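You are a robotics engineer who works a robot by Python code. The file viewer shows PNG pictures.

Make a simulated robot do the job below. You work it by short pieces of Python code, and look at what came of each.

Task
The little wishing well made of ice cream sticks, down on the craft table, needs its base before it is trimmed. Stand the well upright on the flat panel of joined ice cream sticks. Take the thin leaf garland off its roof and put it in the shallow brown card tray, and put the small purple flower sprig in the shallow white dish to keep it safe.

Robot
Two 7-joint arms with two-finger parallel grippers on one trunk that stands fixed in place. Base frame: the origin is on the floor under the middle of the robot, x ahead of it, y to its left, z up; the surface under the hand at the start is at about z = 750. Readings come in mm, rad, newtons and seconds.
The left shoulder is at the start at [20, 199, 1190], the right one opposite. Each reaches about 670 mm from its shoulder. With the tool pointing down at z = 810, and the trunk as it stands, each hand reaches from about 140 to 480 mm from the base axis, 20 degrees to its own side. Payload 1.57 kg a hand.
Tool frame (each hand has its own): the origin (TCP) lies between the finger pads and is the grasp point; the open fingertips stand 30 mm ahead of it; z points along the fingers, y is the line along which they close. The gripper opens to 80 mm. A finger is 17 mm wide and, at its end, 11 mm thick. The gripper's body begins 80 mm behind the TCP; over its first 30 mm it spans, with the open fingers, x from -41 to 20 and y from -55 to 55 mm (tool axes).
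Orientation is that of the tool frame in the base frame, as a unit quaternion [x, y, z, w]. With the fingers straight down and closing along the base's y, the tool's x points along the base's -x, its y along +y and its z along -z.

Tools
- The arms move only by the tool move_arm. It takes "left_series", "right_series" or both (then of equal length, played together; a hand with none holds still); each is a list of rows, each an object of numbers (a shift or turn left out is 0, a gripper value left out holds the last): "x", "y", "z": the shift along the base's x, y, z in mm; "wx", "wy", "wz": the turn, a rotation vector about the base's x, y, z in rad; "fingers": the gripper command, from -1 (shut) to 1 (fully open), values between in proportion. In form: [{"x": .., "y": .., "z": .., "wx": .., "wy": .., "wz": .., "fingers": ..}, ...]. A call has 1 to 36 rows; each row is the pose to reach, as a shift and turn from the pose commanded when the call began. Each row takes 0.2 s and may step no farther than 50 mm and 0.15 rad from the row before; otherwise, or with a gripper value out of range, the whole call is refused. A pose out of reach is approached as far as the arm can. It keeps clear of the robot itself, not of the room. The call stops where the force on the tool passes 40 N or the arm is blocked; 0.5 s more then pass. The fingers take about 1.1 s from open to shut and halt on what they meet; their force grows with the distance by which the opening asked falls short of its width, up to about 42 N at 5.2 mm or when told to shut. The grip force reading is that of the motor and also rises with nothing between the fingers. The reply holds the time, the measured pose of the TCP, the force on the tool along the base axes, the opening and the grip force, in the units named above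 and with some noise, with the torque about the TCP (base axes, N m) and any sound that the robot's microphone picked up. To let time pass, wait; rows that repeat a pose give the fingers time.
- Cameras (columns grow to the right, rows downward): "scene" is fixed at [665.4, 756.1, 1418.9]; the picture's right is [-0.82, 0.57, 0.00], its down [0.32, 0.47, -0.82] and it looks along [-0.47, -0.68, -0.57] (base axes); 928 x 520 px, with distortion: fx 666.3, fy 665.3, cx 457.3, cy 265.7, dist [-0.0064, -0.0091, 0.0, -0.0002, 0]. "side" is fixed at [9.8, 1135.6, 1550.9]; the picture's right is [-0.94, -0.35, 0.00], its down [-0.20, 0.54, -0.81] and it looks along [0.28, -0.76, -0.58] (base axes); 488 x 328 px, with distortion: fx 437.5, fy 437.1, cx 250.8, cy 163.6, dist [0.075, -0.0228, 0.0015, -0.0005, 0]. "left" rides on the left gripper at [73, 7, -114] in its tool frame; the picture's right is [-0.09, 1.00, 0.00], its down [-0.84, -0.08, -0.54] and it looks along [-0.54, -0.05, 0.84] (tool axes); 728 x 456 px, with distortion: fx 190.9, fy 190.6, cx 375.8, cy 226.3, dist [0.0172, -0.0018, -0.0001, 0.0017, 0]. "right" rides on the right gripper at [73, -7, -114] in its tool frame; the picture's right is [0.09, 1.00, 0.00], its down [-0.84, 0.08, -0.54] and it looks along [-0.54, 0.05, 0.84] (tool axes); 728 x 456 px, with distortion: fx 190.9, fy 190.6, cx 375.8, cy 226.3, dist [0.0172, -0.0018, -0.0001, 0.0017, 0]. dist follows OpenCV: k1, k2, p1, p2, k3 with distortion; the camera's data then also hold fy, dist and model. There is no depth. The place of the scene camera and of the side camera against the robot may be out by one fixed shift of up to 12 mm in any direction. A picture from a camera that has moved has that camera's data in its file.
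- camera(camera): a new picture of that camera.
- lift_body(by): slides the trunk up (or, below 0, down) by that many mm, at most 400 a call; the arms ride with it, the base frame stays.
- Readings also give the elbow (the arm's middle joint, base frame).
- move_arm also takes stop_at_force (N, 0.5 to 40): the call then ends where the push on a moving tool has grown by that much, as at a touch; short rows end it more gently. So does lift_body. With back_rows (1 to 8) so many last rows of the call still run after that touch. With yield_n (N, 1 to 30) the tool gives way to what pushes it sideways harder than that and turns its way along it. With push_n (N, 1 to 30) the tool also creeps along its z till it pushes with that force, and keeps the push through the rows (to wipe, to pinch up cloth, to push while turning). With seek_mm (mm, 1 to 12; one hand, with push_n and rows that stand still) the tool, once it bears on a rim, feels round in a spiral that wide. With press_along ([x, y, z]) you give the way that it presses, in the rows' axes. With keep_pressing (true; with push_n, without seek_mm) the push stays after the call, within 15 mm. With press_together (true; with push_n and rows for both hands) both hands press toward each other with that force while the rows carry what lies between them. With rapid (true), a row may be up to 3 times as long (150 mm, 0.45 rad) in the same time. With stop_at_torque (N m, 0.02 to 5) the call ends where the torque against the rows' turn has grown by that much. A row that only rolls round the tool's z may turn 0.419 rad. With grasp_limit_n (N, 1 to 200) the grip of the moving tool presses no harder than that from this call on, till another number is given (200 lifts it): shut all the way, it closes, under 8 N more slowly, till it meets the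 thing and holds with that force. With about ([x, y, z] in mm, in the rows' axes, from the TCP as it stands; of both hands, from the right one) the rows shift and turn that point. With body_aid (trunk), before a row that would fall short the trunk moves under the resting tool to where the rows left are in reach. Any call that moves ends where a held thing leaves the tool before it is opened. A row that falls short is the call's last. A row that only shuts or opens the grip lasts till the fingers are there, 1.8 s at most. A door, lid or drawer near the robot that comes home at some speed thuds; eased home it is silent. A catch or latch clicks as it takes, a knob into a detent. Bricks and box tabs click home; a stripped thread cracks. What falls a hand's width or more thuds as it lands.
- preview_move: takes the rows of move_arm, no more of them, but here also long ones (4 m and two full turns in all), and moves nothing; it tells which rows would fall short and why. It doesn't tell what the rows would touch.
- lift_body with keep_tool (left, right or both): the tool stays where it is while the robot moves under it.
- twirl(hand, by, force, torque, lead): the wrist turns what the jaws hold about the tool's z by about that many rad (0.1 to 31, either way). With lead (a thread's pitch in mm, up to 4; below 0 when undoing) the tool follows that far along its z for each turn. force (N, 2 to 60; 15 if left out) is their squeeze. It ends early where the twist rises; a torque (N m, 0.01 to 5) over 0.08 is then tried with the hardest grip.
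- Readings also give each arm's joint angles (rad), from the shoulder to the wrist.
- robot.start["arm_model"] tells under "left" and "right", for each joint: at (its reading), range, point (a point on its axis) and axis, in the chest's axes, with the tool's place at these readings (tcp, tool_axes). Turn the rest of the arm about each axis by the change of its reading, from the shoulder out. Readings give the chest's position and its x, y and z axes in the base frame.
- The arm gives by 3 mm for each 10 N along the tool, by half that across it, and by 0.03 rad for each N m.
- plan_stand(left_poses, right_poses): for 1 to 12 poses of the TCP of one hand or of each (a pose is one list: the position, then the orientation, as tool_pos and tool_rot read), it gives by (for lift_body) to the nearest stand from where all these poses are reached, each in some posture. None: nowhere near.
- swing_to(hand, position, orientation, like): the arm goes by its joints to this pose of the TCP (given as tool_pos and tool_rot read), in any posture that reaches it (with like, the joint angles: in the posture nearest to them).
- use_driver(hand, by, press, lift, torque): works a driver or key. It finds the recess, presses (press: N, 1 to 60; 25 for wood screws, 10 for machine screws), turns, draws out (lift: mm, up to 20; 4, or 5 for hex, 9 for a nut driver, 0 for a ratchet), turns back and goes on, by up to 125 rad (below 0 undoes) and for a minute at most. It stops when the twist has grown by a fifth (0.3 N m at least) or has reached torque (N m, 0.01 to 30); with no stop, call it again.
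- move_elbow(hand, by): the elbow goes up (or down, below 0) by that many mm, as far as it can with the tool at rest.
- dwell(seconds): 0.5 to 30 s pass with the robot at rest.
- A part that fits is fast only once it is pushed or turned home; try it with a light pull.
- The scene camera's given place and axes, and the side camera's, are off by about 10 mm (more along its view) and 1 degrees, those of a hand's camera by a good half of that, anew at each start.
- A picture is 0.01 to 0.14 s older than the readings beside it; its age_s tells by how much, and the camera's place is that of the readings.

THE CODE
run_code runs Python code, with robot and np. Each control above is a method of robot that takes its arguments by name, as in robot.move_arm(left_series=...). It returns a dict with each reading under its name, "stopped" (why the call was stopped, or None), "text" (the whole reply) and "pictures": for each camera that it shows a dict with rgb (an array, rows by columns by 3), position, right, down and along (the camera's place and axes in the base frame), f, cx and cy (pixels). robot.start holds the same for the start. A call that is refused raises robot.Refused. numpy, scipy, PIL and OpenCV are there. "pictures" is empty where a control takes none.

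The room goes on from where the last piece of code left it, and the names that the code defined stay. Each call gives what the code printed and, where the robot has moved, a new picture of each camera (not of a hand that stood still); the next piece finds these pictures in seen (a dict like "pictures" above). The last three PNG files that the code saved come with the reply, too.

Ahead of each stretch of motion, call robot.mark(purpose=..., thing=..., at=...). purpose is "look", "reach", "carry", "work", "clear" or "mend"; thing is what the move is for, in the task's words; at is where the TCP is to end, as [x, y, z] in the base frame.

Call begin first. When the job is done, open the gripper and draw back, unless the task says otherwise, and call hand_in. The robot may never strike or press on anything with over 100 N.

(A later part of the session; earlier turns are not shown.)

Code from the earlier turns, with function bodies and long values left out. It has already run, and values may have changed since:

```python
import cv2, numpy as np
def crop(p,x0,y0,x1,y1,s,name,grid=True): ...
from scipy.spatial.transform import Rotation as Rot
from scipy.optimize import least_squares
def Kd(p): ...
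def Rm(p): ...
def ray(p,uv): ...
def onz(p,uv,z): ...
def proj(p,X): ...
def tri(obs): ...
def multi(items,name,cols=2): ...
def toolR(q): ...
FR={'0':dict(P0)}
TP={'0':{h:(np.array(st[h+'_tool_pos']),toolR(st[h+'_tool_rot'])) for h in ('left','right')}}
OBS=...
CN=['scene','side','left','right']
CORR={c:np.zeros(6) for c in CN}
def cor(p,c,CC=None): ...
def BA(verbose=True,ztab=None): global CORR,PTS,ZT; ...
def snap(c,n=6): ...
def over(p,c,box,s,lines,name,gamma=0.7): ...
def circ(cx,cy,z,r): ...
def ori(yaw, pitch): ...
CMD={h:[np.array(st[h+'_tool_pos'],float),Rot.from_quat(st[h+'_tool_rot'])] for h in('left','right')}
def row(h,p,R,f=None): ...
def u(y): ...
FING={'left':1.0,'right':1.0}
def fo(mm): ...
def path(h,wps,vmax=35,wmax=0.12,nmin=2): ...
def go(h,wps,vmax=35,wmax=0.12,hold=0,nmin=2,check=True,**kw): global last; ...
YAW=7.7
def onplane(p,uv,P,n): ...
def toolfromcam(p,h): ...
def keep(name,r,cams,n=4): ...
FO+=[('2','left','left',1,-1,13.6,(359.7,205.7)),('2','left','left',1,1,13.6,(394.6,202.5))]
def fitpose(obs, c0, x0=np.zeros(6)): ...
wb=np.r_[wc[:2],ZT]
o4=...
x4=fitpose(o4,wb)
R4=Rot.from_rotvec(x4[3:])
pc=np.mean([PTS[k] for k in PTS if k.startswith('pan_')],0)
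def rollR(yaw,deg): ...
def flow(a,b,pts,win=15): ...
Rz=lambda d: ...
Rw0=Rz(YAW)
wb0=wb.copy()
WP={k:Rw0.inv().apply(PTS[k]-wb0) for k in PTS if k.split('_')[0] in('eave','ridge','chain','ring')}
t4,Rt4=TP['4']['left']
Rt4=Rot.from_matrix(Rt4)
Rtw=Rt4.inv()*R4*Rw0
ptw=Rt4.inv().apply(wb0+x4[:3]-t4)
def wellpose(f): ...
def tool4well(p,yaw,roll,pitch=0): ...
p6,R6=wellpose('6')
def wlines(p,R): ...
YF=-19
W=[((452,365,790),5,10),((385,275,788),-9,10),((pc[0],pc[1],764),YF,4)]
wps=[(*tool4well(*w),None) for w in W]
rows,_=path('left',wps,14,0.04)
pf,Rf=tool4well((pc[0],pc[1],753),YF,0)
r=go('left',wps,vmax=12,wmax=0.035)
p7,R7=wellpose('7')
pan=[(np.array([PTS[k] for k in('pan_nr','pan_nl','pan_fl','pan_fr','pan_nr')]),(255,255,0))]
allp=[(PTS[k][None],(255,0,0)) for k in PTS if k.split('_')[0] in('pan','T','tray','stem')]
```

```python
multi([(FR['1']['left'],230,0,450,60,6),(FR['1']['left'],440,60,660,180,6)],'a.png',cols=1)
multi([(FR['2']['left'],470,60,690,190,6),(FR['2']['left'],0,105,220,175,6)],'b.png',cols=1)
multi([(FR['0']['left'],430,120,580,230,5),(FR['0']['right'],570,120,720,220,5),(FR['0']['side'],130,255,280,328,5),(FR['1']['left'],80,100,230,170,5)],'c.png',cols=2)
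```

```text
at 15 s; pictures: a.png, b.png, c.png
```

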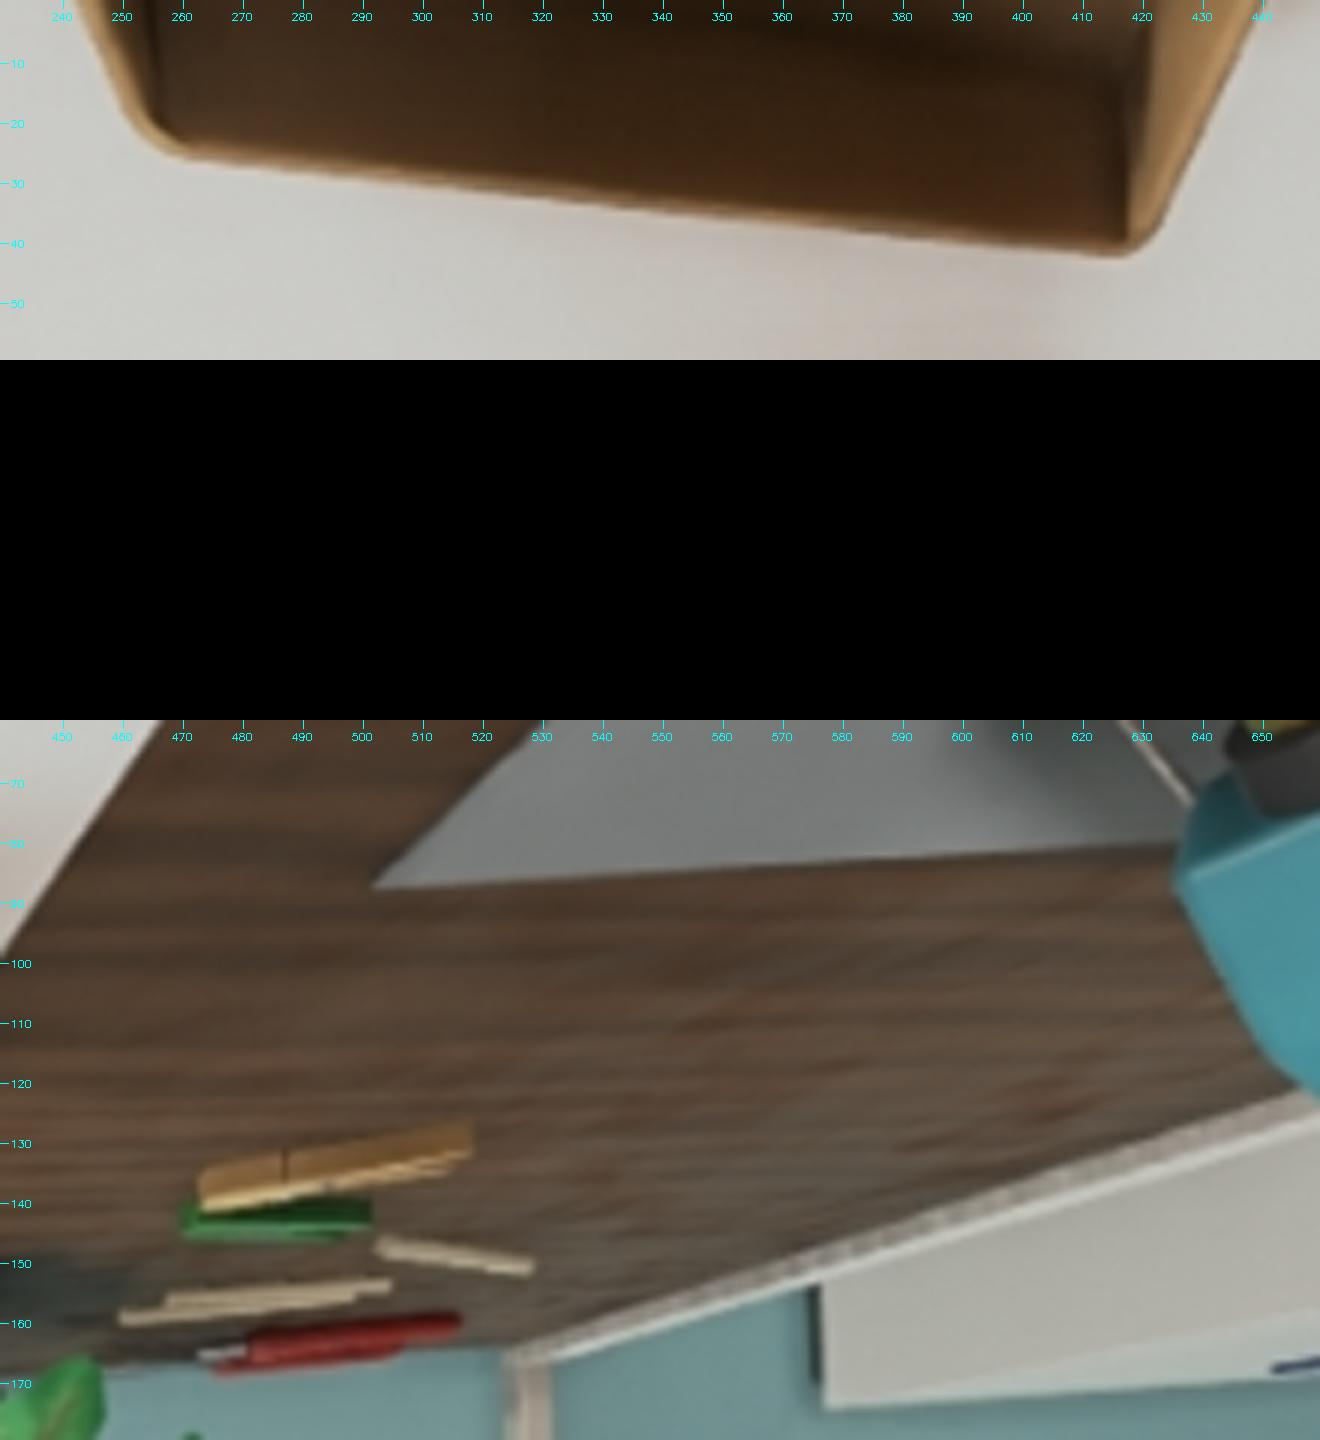

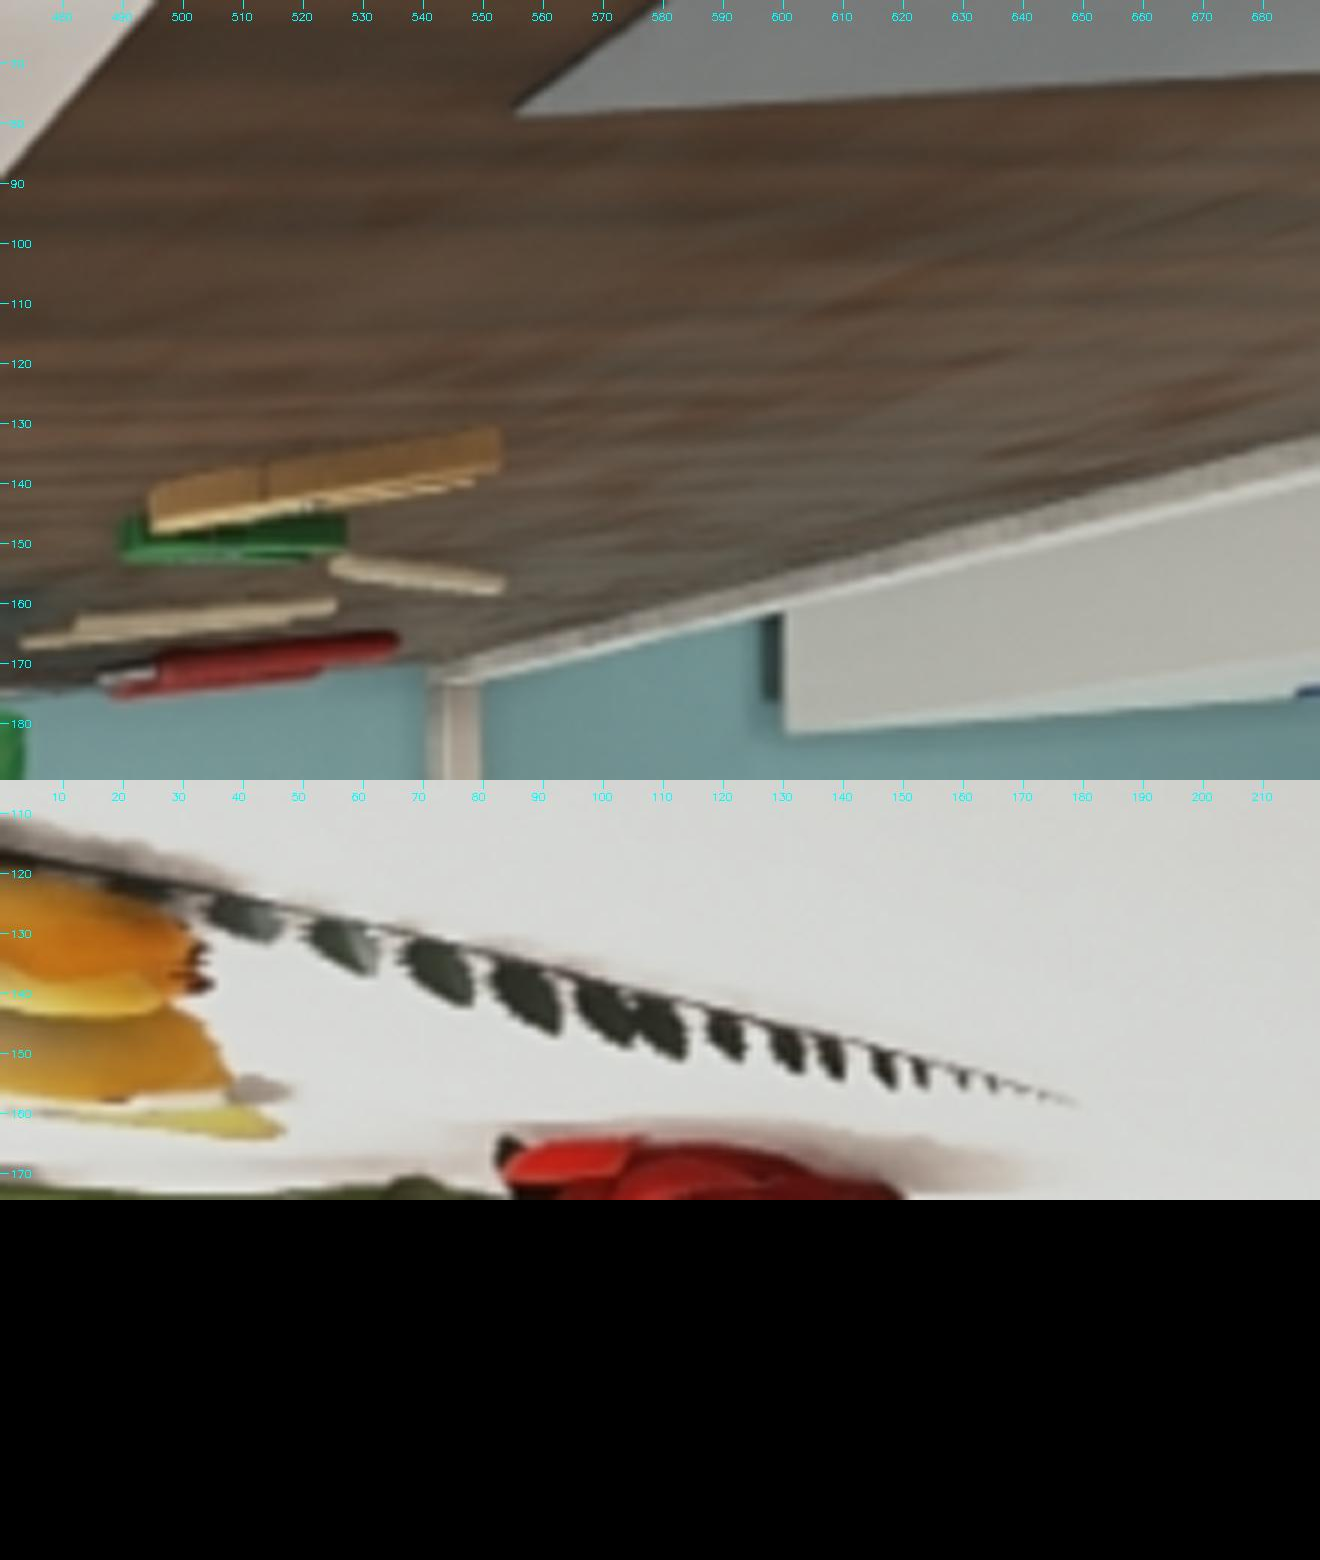

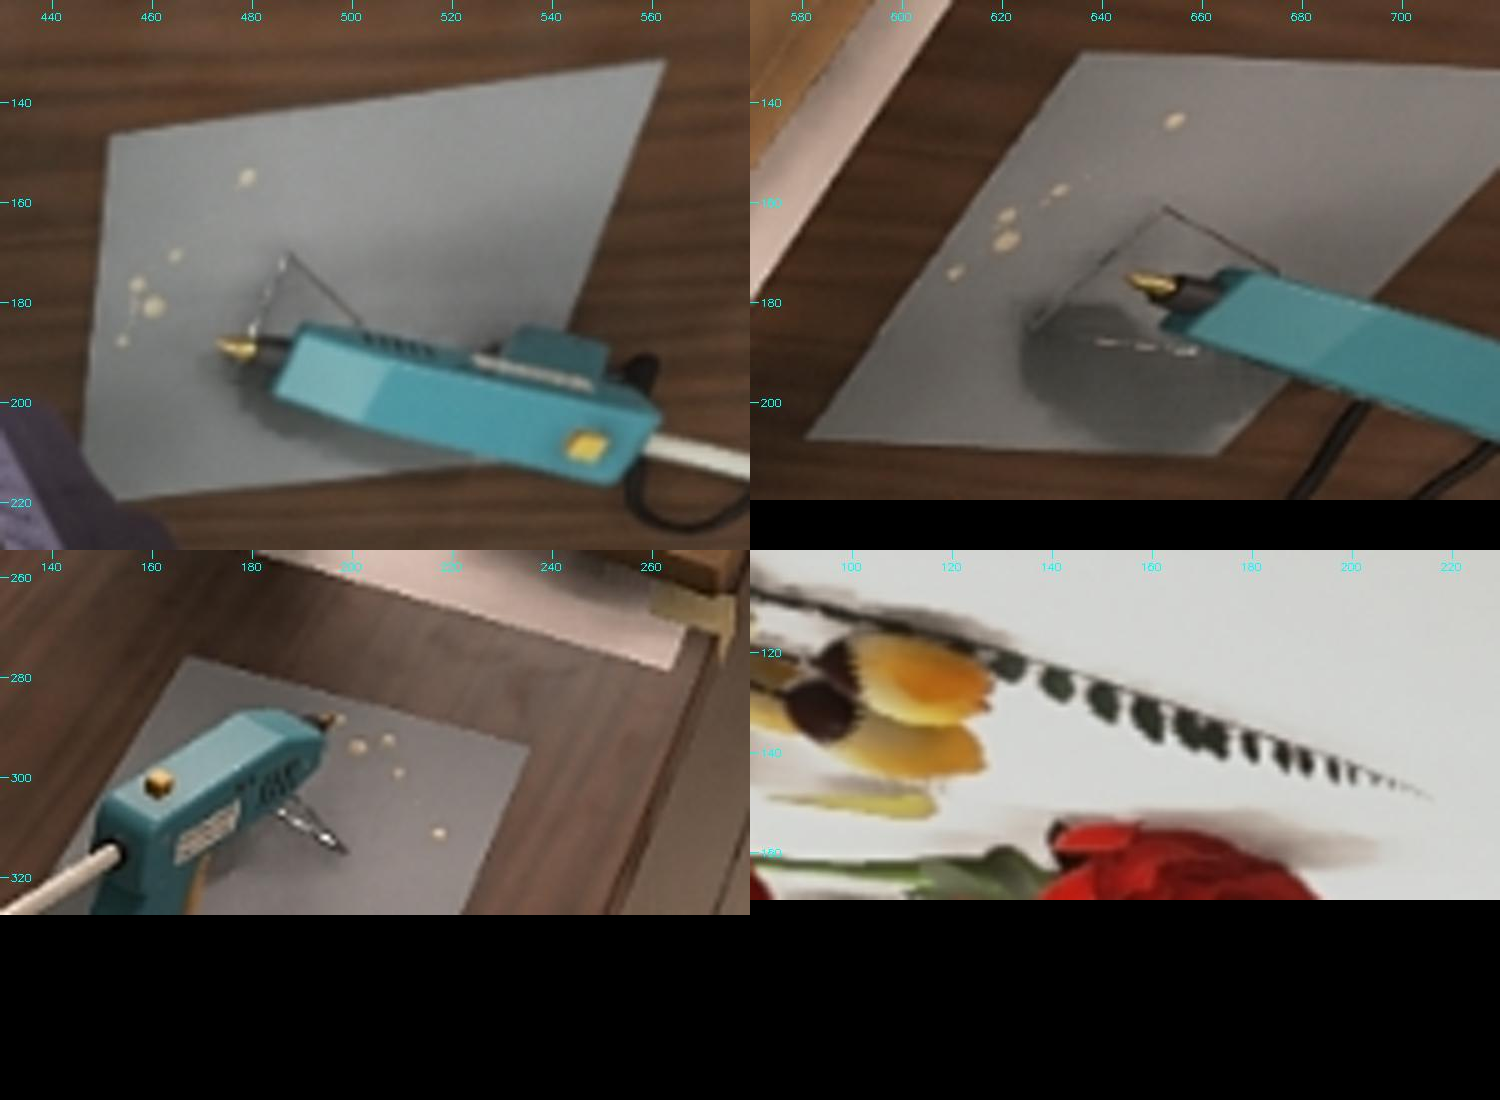

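```python
OBS['mat_fr']={('1','left'):(501.3,87.4),('2','left'):(555,79),('0','right'):(580.5,207),('0','side'):(167,275.7)}
OBS['mat_nr']={('0','left'):(451.2,146.3),('0','right'):(635.7,129.8),('0','side'):(235.8,293.7)}
OBS['blob']={('0','left'):(479,155),('0','right'):(654.5,143.5),('0','side'):(217.3,311)}
OBS['fern']={('1','left'):(216.5,149),('2','left'):(179.5,158.6),('0','scene'):(236.5,442),('0','right'):(400,241)}
OBS['tray_fr'].update({('1','left'):(255,25),('7','left'):(480,100.5)});OBS['tray_fl'][('1','left')]=(420.5,42)
for k,v in dict(T_tape2a=(257,124.3),T_tape2b=(271.3,114.8),T_tape2c=(230.7,94.7),T_pap_r=(120.5,199.2),stem_end=(218.2,159.3),pan_nl=(417.5,38),pan_nr=(300.5,110.5),pan_fl=(433.3,92.5)).items(): OBS[k][('7','left')]=v
OBS['pan_fl'][('7','scene')]=(474,426)
WOBS={k:OBS.pop(k) for k in list(WP)}
WOBS['ridge_n']={('0','right'):(591.1,230.7)}
for nm,f,c,uv,ref in o4: WOBS[nm][(f,c)]=uv
for nm,f,c,uv,ref in o4:
    if c=='left': WOBS[nm][('7',c)]=uv
for k,v in dict(eave_rf=(412.5,285),ridge_f=(421.5,289.5),eave_lf=(434.5,342.5),eave_ln=(534,323.5),ridge_n=(516.8,273.2),eave_rn=(500,269.7)).items():WOBS[k][('7','scene')]=v
for k,v in dict(eave_rf=(436.8,159),ridge_f=(485.5,186),ridge_n=(573.5,75.7),eave_rn=(503.5,52),eave_lf=(513,196.5)).items():WOBS[k][('7','right')]=v
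WOBS['eave_lf'][('7','left')]=(441,233.5);WOBS['eave_lf'][('4','left')]=(441,233.5);WOBS['eave_lf'][('2','left')]=(432,234)
WG={'0':None,'1':None,'2':None,'4':'4','7':'7'}
WPOSE={'4':wellpose('4'),'7':wellpose('7')}
FE={}
def camF(f,c,CC=None,fe=None):
    q=cor(FR[f][c],c,CC);d=(FE if fe is None else fe).get((f,c))
    if d is not None:
        t=TP[f][c][0];Rr=Rot.from_rotvec(d[3:]).as_matrix()
        q['position']=Rr@(q['position']-t)+t+d[:3]
        for k in('right','down','along'):q[k]=Rr@q[k]
    return q
def toolF(f,h,fe=None):
    t,R=TP[f][h];d=(FE if fe is None else fe).get((f,h))
    return (t,R) if d is None else (t+d[:3],Rot.from_rotvec(d[3:]).as_matrix()@R)
def pj(q,X):
    d=X-q['position'];z=d@q['along'];x=d@q['right']/z;y=d@q['down']/z;k1,k2,p1,p2,_=q['dist'];r2=x*x+y*y;s=1+k1*r2+k2*r2*r2
    return np.array([q['f']*(x*s+2*p1*x*y+p2*(r2+2*x*x))+q['cx'],q['fy']*(y*s+p1*(r2+2*y*y)+2*p2*x*y)+q['cy']])
def BA2(fek,verbose=True):
    global CORR,ZT,FE
    names=list(OBS);wn=list(WOBS);wk=list(WPOSE)
    X0=[PTS[n] if n in PTS else tri([(camF(f,c),uv) for (f,c),uv in OBS[n].items()])[0] for n in names]
    x0=np.r_[np.concatenate([CORR[c] for c in CN]),ZT,7.8,30,np.ravel(X0),np.ravel([WP[k] for k in wn]),np.ravel([np.r_[WPOSE[k][0],WPOSE[k][1].as_rotvec()] for k in wk]),np.ravel([FE.get(k,np.zeros(6)) for k in fek])]
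    def un(x):
        CC={c:x[6*i:6*i+6] for i,c in enumerate(CN)};i=27
        X=x[i:i+3*len(names)].reshape(-1,3);i+=X.size
        Y=x[i:i+3*len(wn)].reshape(-1,3);i+=Y.size
        Wp=x[i:i+6*len(wk)].reshape(-1,6);i+=Wp.size
        return CC,X,Y,dict(zip(wk,Wp)),dict(zip(fek,x[i:].reshape(-1,6)))
    used={k for o in list(OBS.values())+list(WOBS.values()) for k in o}|{(a[0],a[1]) for a in FO}
    def res(x,show=False):
        CC,X,Y,Wp,fe=un(x);zt,hw,tz=x[24:27]
        cams={k:camF(*k,CC,fe) for k in used};r=[]
        wp={k:(v[:3],Rot.from_rotvec(v[3:]).as_matrix()) for k,v in Wp.items()};wp[None]=(np.r_[wb0[:2],zt],Rw0.as_matrix())
        for c in CN:
            s=(12,0.017) if c in('scene','side') else (4,0.01)
            r+=list(CC[c][:3]/s[0])+list(CC[c][3:]/s[1])
        for v in fe.values(): r+=list(v[:3]/0.8)+list(v[3:]/0.004)
        r+=[(zt-750)/2,(hw-7.8)/0.7,(tz-30)/0.7]
        for n,Xi in zip(names,X):
            e=[(pj(cams[k],Xi)-uv) for k,uv in OBS[n].items()];r+=list(np.ravel(e)/0.6)
            if n.startswith('T_'): r.append((Xi[2]-zt)/0.4)
            if show: print(n,Xi.round(1),np.round(e,1).tolist())
        for n,Yi in zip(wn,Y):
            e=[(pj(cams[k],wp[WG[k[0]]][0]+wp[WG[k[0]]][1]@Yi)-uv) for k,uv in WOBS[n].items()];r+=list(np.ravel(e)/0.7)
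            if show: print(n,Yi.round(1),np.round(e,1).tolist())
        for f,c,h,sx,sy,ho,uv in FO:
            t,R=toolF(f,h,fe);e=pj(cams[(f,c)],t+R@[sx*hw,sy*ho,tz])-uv;r+=list(e/0.7)
            if show: print(f,c,h,sx,sy,e.round(1),end=' | ')
        return np.array(r)
    s=least_squares(res,x0,loss='soft_l1',x_scale='jac',max_nfev=25);x=s.x
    CORR,X,Y,Wp,FE=un(x);ZT=x[24];PTS.update(zip(names,X));WP.update(zip(wn,Y))
    for k,v in Wp.items(): WPOSE[k]=(v[:3],Rot.from_rotvec(v[3:]))
    if verbose: res(x,True)
    print({c:(v[:3].round(1),np.degrees(v[3:]).round(2)) for c,v in CORR.items()},x[24:27])
    print({c:(v[:3].round(1),np.degrees(v[3:]).round(2)) for c,v in FE.items()})
    for k,v in WPOSE.items():print('well',k,v[0],v[1].as_euler('xyz',degrees=True))
import time;t0=time.time()
fek=[(f,'left') for f in '01247']
BA2(fek);print(time.time()-t0)
```

```text
pan_nr [255.9 164.2 754.7] [[-0.2, 0.2], [0.3, 0.2], [-0.1, -0.2], [0.2, 0.2], [-0.1, 0.1]]
pan_nl [256.1 277.1 754. ] [[0.0, 0.0], [0.3, 0.3], [0.3, -0.1], [0.0, 0.2], [-0.2, 0.0]]
pan_fr [325.5 163.8 754.8] [[-0.0, -0.2], [-0.0, 0.0], [0.1, -0.3], [-0.4, 0.1]]
pan_fl [325.4 277.2 754.7] [[0.1, 0.2], [-0.1, -0.0], [-0.3, -0.3], [0.1, -0.4], [-0.2, -0.4]]
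T_tape2a [246.2 114.3 751.3] [[-0.1, -0.2], [-0.2, 0.0], [0.2, -0.1], [0.2, -0.3]]
T_tape2b [245.7 137.3 751.4] [[-0.9, -0.3], [0.1, -0.1], [0.0, -0.0], [0.1, 0.2], [0.1, -0.4]]
T_tape2c [210.6 138.1 751. ] [[0.3, -0.7], [0.2, -0.1], [-0.5, 0.1], [0.3, 0.0]]
T_tape3b [244.7 456.2 751.3] [[-0.3, 0.2], [0.1, -0.5]]
T_tape3c [210.1 457.  751.3] [[-0.0, -0.0], [0.0, -0.0]]
T_pap_l [225.  484.4 751.4] [[-0.2, 0.3], [-0.1, -0.2], [-0.1, -0.3], [-0.1, 0.1]]
T_pap_r [ 227.1 -231.5  751.3] [[0.4, 0.5], [-0.3, -0.0], [-0.0, 0.1], [-0.0, -0.0], [0.1, 0.1]]
tray_nr [207.5 329.9 771.1] [[-0.5, -0.2], [0.1, -0.2], [0.3, 0.4], [0.9, 0.7]]
tray_nl [217.6 436.6 772.8] [[0.6, 0.2], [-0.2, -0.6], [-0.2, 0.6], [-0.1, -1.1]]
tray_fl [355.  423.5 772.7] [[0.8, 0.4], [0.1, -0.3], [-0.1, 0.2], [0.1, 0.1], [-0.4, 0.1]]
tray_fr [344.1 316.7 772.9] [[0.0, 0.0], [0.4, -0.0], [-0.1, -0.2], [0.1, -0.2], [-0.2, 0.5]]
stem_end [258.   11.8 752.3] [[-0.0, -0.3], [0.2, 0.3], [-0.0, -0.1], [-0.1, -0.1]]
mat_fr [437.7 552.3 752.7] [[0.3, 0.0], [-0.1, -0.1], [-0.0, 0.3], [0.1, -0.2]]
mat_nr [269.1 545.6 752.6] [[0.4, 0.2], [-0.2, -0.1], [0.2, -0.1]]
blob [289.7 601.2 753.9] [[0.1, 0.0], [-0.1, -0.0], [0.0, -0.1]]
fern [591.8 127.7 751.6] [[-0.1, 0.2], [0.0, -0.0], [0.5, 0.3], [-2.4, 4.3]]
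eave_rn [-62.2 -65.4 135.1] [[0.3, 1.4], [1.2, -0.0], [-0.6, 0.2], [-0.1, 0.1], [-0.5, 0.4], [-0.5, -0.2], [0.5, 1.1], [-0.1, 0.1], [0.8, 1.2], [-0.1, -0.0], [-0.0, 0.4], [-0.1, 0.6], [-0.5, 0.0]]
eave_rf [ 60.9 -66.  135.4] [[-0.4, -0.1], [-0.2, -0.2], [-0.1, -0.1], [1.1, -0.0], [-0.2, -0.1], [0.2, -0.6], [-0.0, -0.0], [-0.0, 0.1], [0.9, 0.7]]
eave_ln [-62.4  64.6 134.2] [[-0.7, 0.0], [0.0, -0.6], [0.3, -0.3], [-1.2, -0.9], [0.2, 0.2], [0.2, -0.2], [-0.3, -0.9], [0.0, -0.3], [-0.1, -0.1], [0.1, 0.1], [0.0, -0.1]]
eave_lf [ 62.2  64.6 134.8] [[-0.1, -0.4], [-0.4, -0.1], [0.0, 0.7], [0.2, -0.2], [-1.3, -0.0], [-0.1, -0.2], [0.1, 0.3], [0.4, 0.3]]
ridge_n [-63.   -0.5 167.7] [[-0.5, 0.4], [-0.1, 0.2], [0.4, -0.1]]
ridge_f [ 61.1  -1.5 168.9] [[0.3, 0.1], [-0.2, -0.1], [0.5, -0.0], [-0.1, 0.4], [0.0, -0.1], [-0.3, 0.4], [-0.0, -0.5], [-0.1, 0.0]]
chain_tip [-44.6 -12.5  48.6] [[-0.2, 0.1], [0.4, 0.3], [-0.3, -0.0], [0.0, 0.1], [0.1, -0.0], [-0.0, -0.1], [0.0, -0.2]]
chain_x [-40.7   4.8  79.3] [[0.7, -0.0], [0.2, -0.2], [-0.2, -0.0], [-0.1, 0.1], [-0.0, 0.1]]
ring [-41.1  -6.1  83.9] [[0.1, 0.0], [0.1, 0.4], [-0.1, -0.2], [-0.0, -0.2]]
0 left left 1 -1 [ 0.8 -0.1] | 0 left left -1 -1 [0.7 0.2] | 0 left left 1 1 [-0.9  0.1] | 0 left left -1 1 [-0.2 -0.2] | 0 right right 1 -1 [ 0.6 -0.4] | 0 right right 1 1 [-0.4 -0.1] | 0 right right -1 1 [-0.4 -0. ] | 0 scene left 1 -1 [0.6 0.1] | 0 scene left -1 -1 [ 0.3 -0.1] | 0 scene left -1 1 [-0.1 -0.5] | 0 scene right 1 -1 [-0.2 -0.1] | 0 scene right -1 -1 [-0.2  0. ] | 0 side left 1 -1 [-0.   0.2] | 0 side left -1 -1 [0.1 0.1] | 1 left left 1 -1 [0.9 0.1] | 1 left left 1 1 [-0.8  0.5] | 2 left left 1 -1 [ 0.8 -0.4] | 2 left left 1 1 [-1.3  0.2] | {'scene': (array([ -6.2,   1. , -11.6]), array([-0.19, -0.43, -0.18])), 'side': (array([-6.7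, -9.7, 10.1]), array([0.15, 0.17, 0.23])), 'left': (array([-2.5, -4.3, -2.4]), array([-0.21,  0.33, -0.2 ])), 'right': (array([ 0.3, -4.3, -6.1]), array([0.52, 0.13, 0.47]))} [751.28   7.93  28.65]
{('0', 'left'): (array([ 0.7,  0.2, -0.2]), array([-0.1 ,  0.21,  0.05])), ('1', 'left'): (array([-0.7, -0.6,  0.3]), array([-0.04, -0.06, -0.02])), ('2', 'left'): (array([-0.2, -0.4, -0.1]), array([-0.03, -0.11,  0.03])), ('4', 'left'): (array([-0.1, -0.2, -0.3]), array([-0.02, -0.07, -0.01])), ('7', 'left'): (array([ 0.3,  0.3, -0.8]), array([ 0.13, -0.05,  0.09]))}
well 4 [473.02 399.85 753.34] [-2.55 -0.13 12.6 ]
well 7 [289.54 222.41 764.59] [  4.28   0.75 -18.5 ]
4.365947961807251
at 15 s; pictures: none, as the robot has not moved
```

```python
pc=np.mean([PTS[k] for k in PTS if k.startswith('pan_')],0);print(pc)
pw,Rw=WPOSE['7'];pcmd,Rcmd=CMD['left']
def cmd4well(p,yaw,roll,pitch):
    D=Rz(yaw)*Rot.from_euler('xy',[roll,pitch],degrees=True)*Rw.inv()
    return D.apply(pcmd-pw)+p,D*Rcmd
zs=[763.8,762.6,761.2,759.9,758.7,757.7,756.9,756.2,755.6,755.0,754.4,753.8,753.2,752.6]
fs=[.1,.28,.5,.7,.86,.96,1,1,1,1,1,1,1,1]
rows=[]
for z,f in zip(zs,fs):
    p,R=cmd4well(np.r_[pw[:2]+(pc[:2]-pw[:2])*f,z],-18.5,4.28*(1-f),0.75-0.6*f);rows.append(row('left',p,R))
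Rset=R
robot.mark(purpose='carry',thing='wishing well onto the panel of joined sticks',at=(p+[0,0,2.4]).tolist())
r=robot.move_arm(left_series=rows,stop_at_force=2);print(r['text'],p)
keep('8',r,['left','scene','side','right'])
t7,Rt7=toolF('7','left');t7,Rt7=TP['7']['left'];Rt7=Rot.from_matrix(Rt7);Rtw=Rt7.inv()*Rw;ptw=Rt7.inv().apply(pw-t7)
p8,R8=wellpose('8');print(p8,R8.as_euler('xyz',degrees=True))
pan=[(np.array([PTS[k] for k in('pan_nr','pan_nl','pan_fl','pan_fr','pan_nr')]),(255,255,0))]
over(FR['8']['scene'],'scene',(405,260,545,430),7,wlines(p8,R8),'a.png',gamma=.6)
over(FR['8']['right'],'right',(420,50,630,200),6,wlines(p8,R8)+pan,'b.png')
over(FR['8']['left'],'left',(270,30,490,335),4,[],'c.png')
```

```text
[290.73 220.58 754.56]
time: 17.9
left_tool_pos: [240.3, 236.8, 868.2]
left_tool_rot: [0.19, 0.845, -0.085, 0.493]
left_contact_force: [0.0, 0.3, 0.1]
left_torque: [0.0, 0.01, 0.0]
left_opening: 9.9
left_finger_force: 24.9
left_joint angles: [-1.038, 0.747, 0.157, 2.248, 0.661, -0.126, -0.178]
left_elbow: [-116.1, 366.7, 1075.7]
right_tool_pos: [346.2, 42.2, 1058.1]
right_tool_rot: [0.0, 1.0, -0.001, 0.0]
right_contact_force: [-0.1, 0.4, 0.1]
right_torque: [0.0, -0.03, 0.0]
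right_opening: 80.1
right_finger_force: 0.1
right_joint angles: [1.656, -0.08, -1.346, 1.168, -1.578, 1.805, -1.885]
right_elbow: [253.7, -154.6, 1217.8]
left joints allow a turn about the tool's z of: [5.061, -4.189]
trunk travel left (down, up): [-565.0, 675.0]
chest position: [0.2, 0.3, 1190.2]
chest axes: [[1.0, 0.0, 0.0], [0.0, 1.0, 0.0], [0.0, 0.0, 1.0]]
stopped in row 12 (left hand): the force on the tool changed by as much as was asked; the commanded pose now lies on the row's line, as far along as the tool got [239.38 236.47 867.48]
[292.92 221.08 755.12] [  0.12   0.07 -18.98]
at 18 s; pictures: scene, left, side, a.png, b.png, c.png
```

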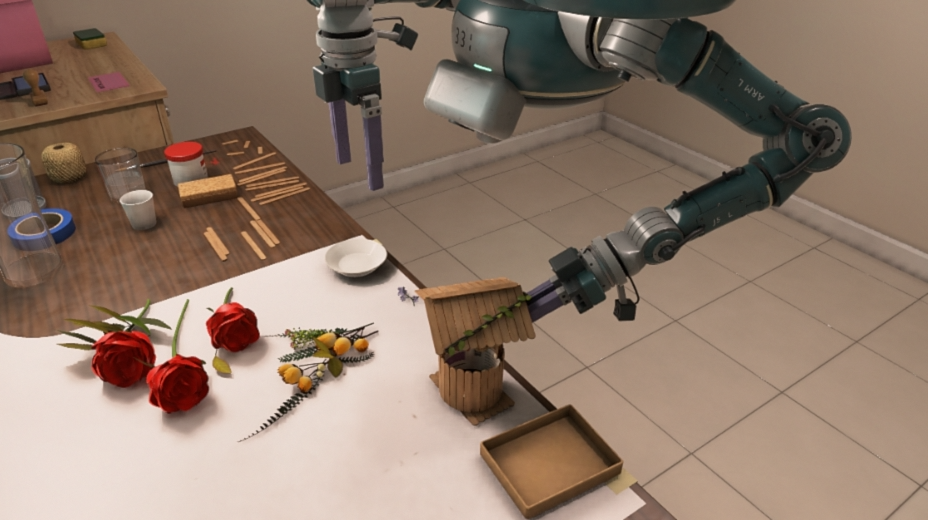

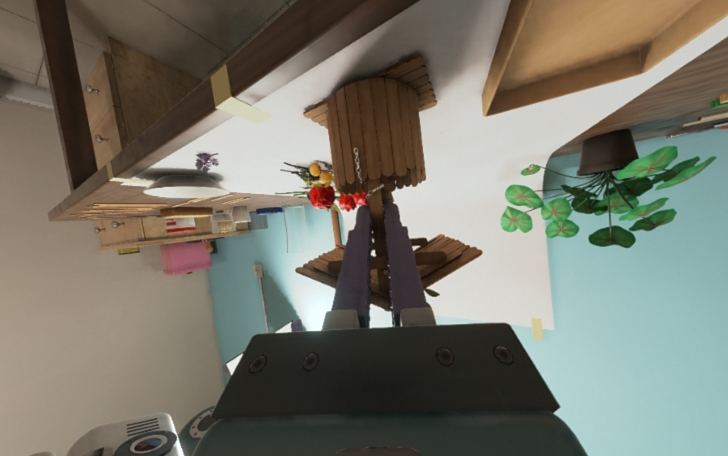

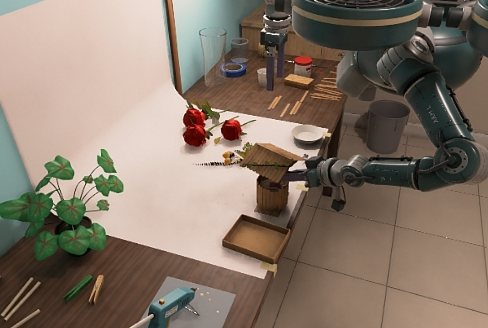

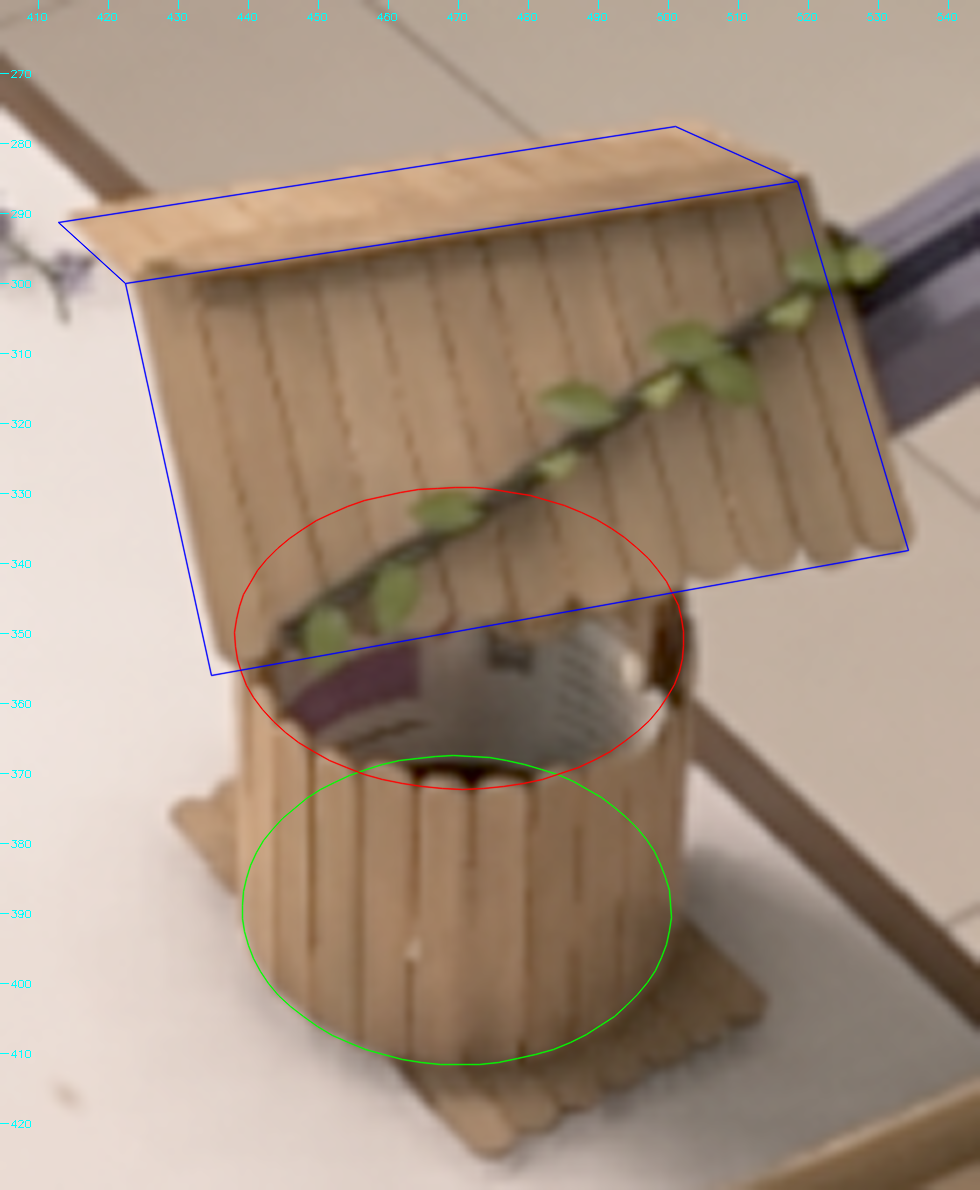

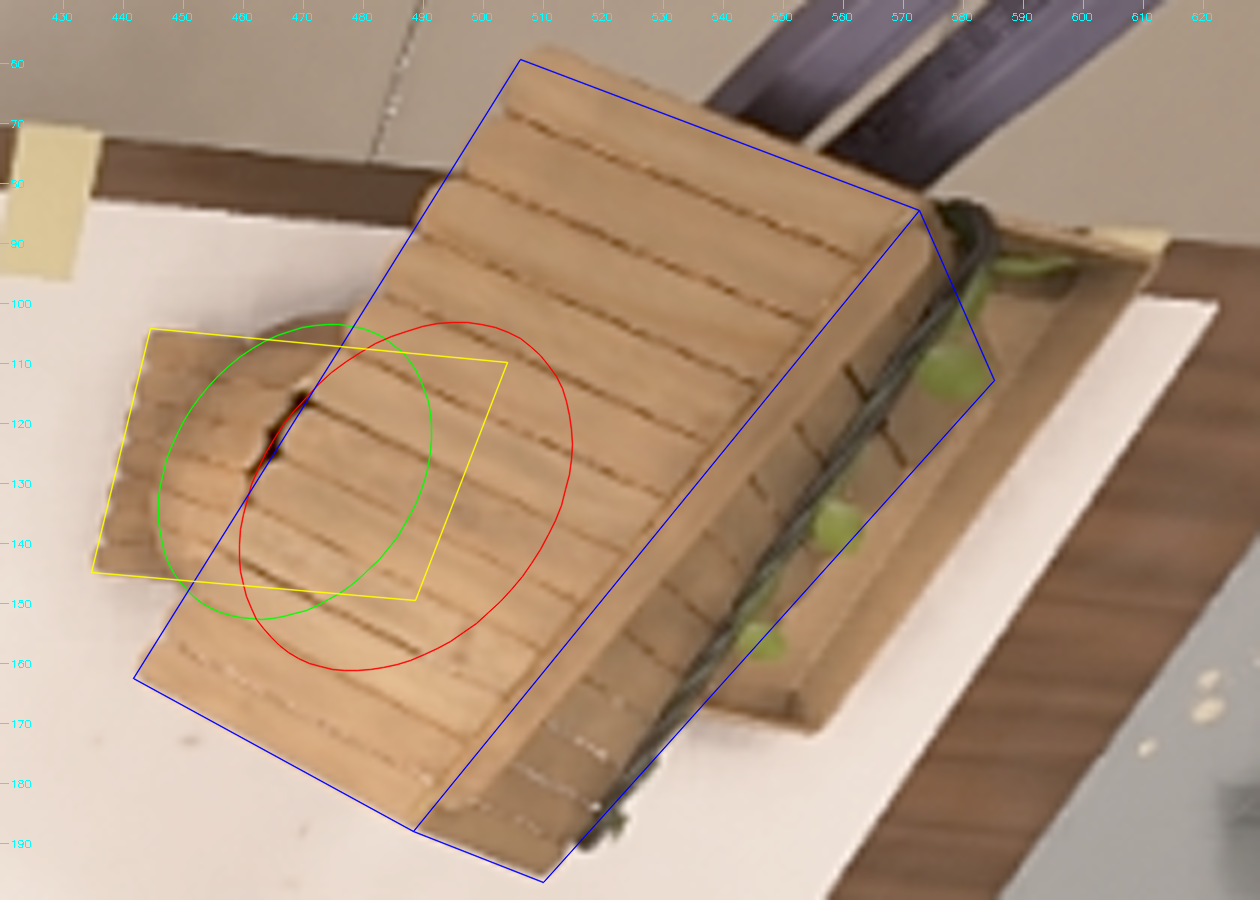

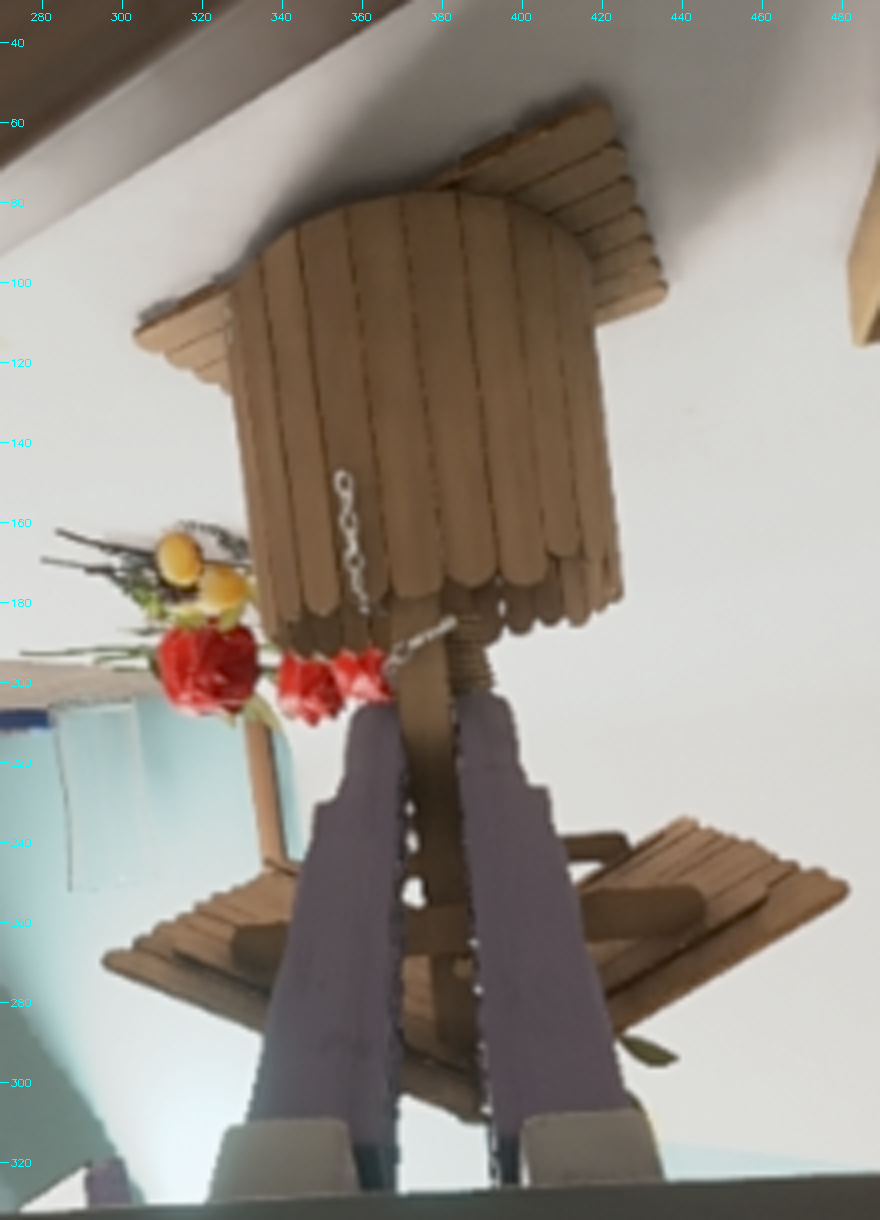

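```python
CMD['left']=[np.array([239.4,236.5,868.7]),Rset]
robot.mark(purpose='clear',thing='wishing well',at=CMD['left'][0].tolist())
r=robot.move_arm(left_series=[{'fingers':-1}]*2,grasp_limit_n=8);print(r['time'],r['left_opening'],r['left_finger_force'],r.get('left_mean force'),r['stopped'])
if r['left_mean force'][2]>-0.55:
    r=robot.move_arm(left_series=[{'fingers':fo(w)} for w in(14,18,28)]);FING['left']=fo(28);print(r['text'])
keep('9',r,['left','scene','side','right'])
over(FR['9']['scene'],'scene',(405,260,545,430),7,[],'a.png',gamma=.6)
over(FR['9']['right'],'right',(420,50,630,200),6,[],'b.png')
over(FR['9']['left'],'left',(270,30,490,335),4,[],'c.png')
```

```text
18.4 9.9 24.5 [0.2, -0.04, 0.18] None
time: 19.8
left_tool_pos: [240.3, 236.8, 868.2]
left_tool_rot: [0.19, 0.845, -0.085, 0.493]
left_contact_force: [0.5, 0.2, 0.1]
left_mean force: [0.11, 0.12, 0.33]
left_torque: [0.03, -0.01, 0.02]
left_opening: 28.1
left_finger_force: 0.1
left_joint angles: [-1.038, 0.747, 0.157, 2.248, 0.661, -0.126, -0.178]
left_elbow: [-116.1, 366.7, 1075.7]
right_tool_pos: [346.2, 42.2, 1058.2]
right_tool_rot: [0.0, 1.0, -0.001, 0.0]
right_contact_force: [-0.8, 0.3, -0.2]
right_mean force: [-0.12, -0.07, 0.07]
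right_torque: [0.02, 0.01, 0.0]
right_opening: 80.1
right_finger_force: 0.1
right_joint angles: [1.656, -0.08, -1.346, 1.168, -1.578, 1.805, -1.885]
right_elbow: [253.7, -154.6, 1217.8]
left joints allow a turn about the tool's z of: [5.061, -4.189]
trunk travel left (down, up): [-565.0, 675.0]
chest position: [0.2, 0.3, 1190.2]
chest axes: [[1.0, 0.0, 0.0], [0.0, 1.0, 0.0], [0.0, 0.0, 1.0]]
at 20 s; pictures: scene, left, side, a.png, b.png, c.png
```

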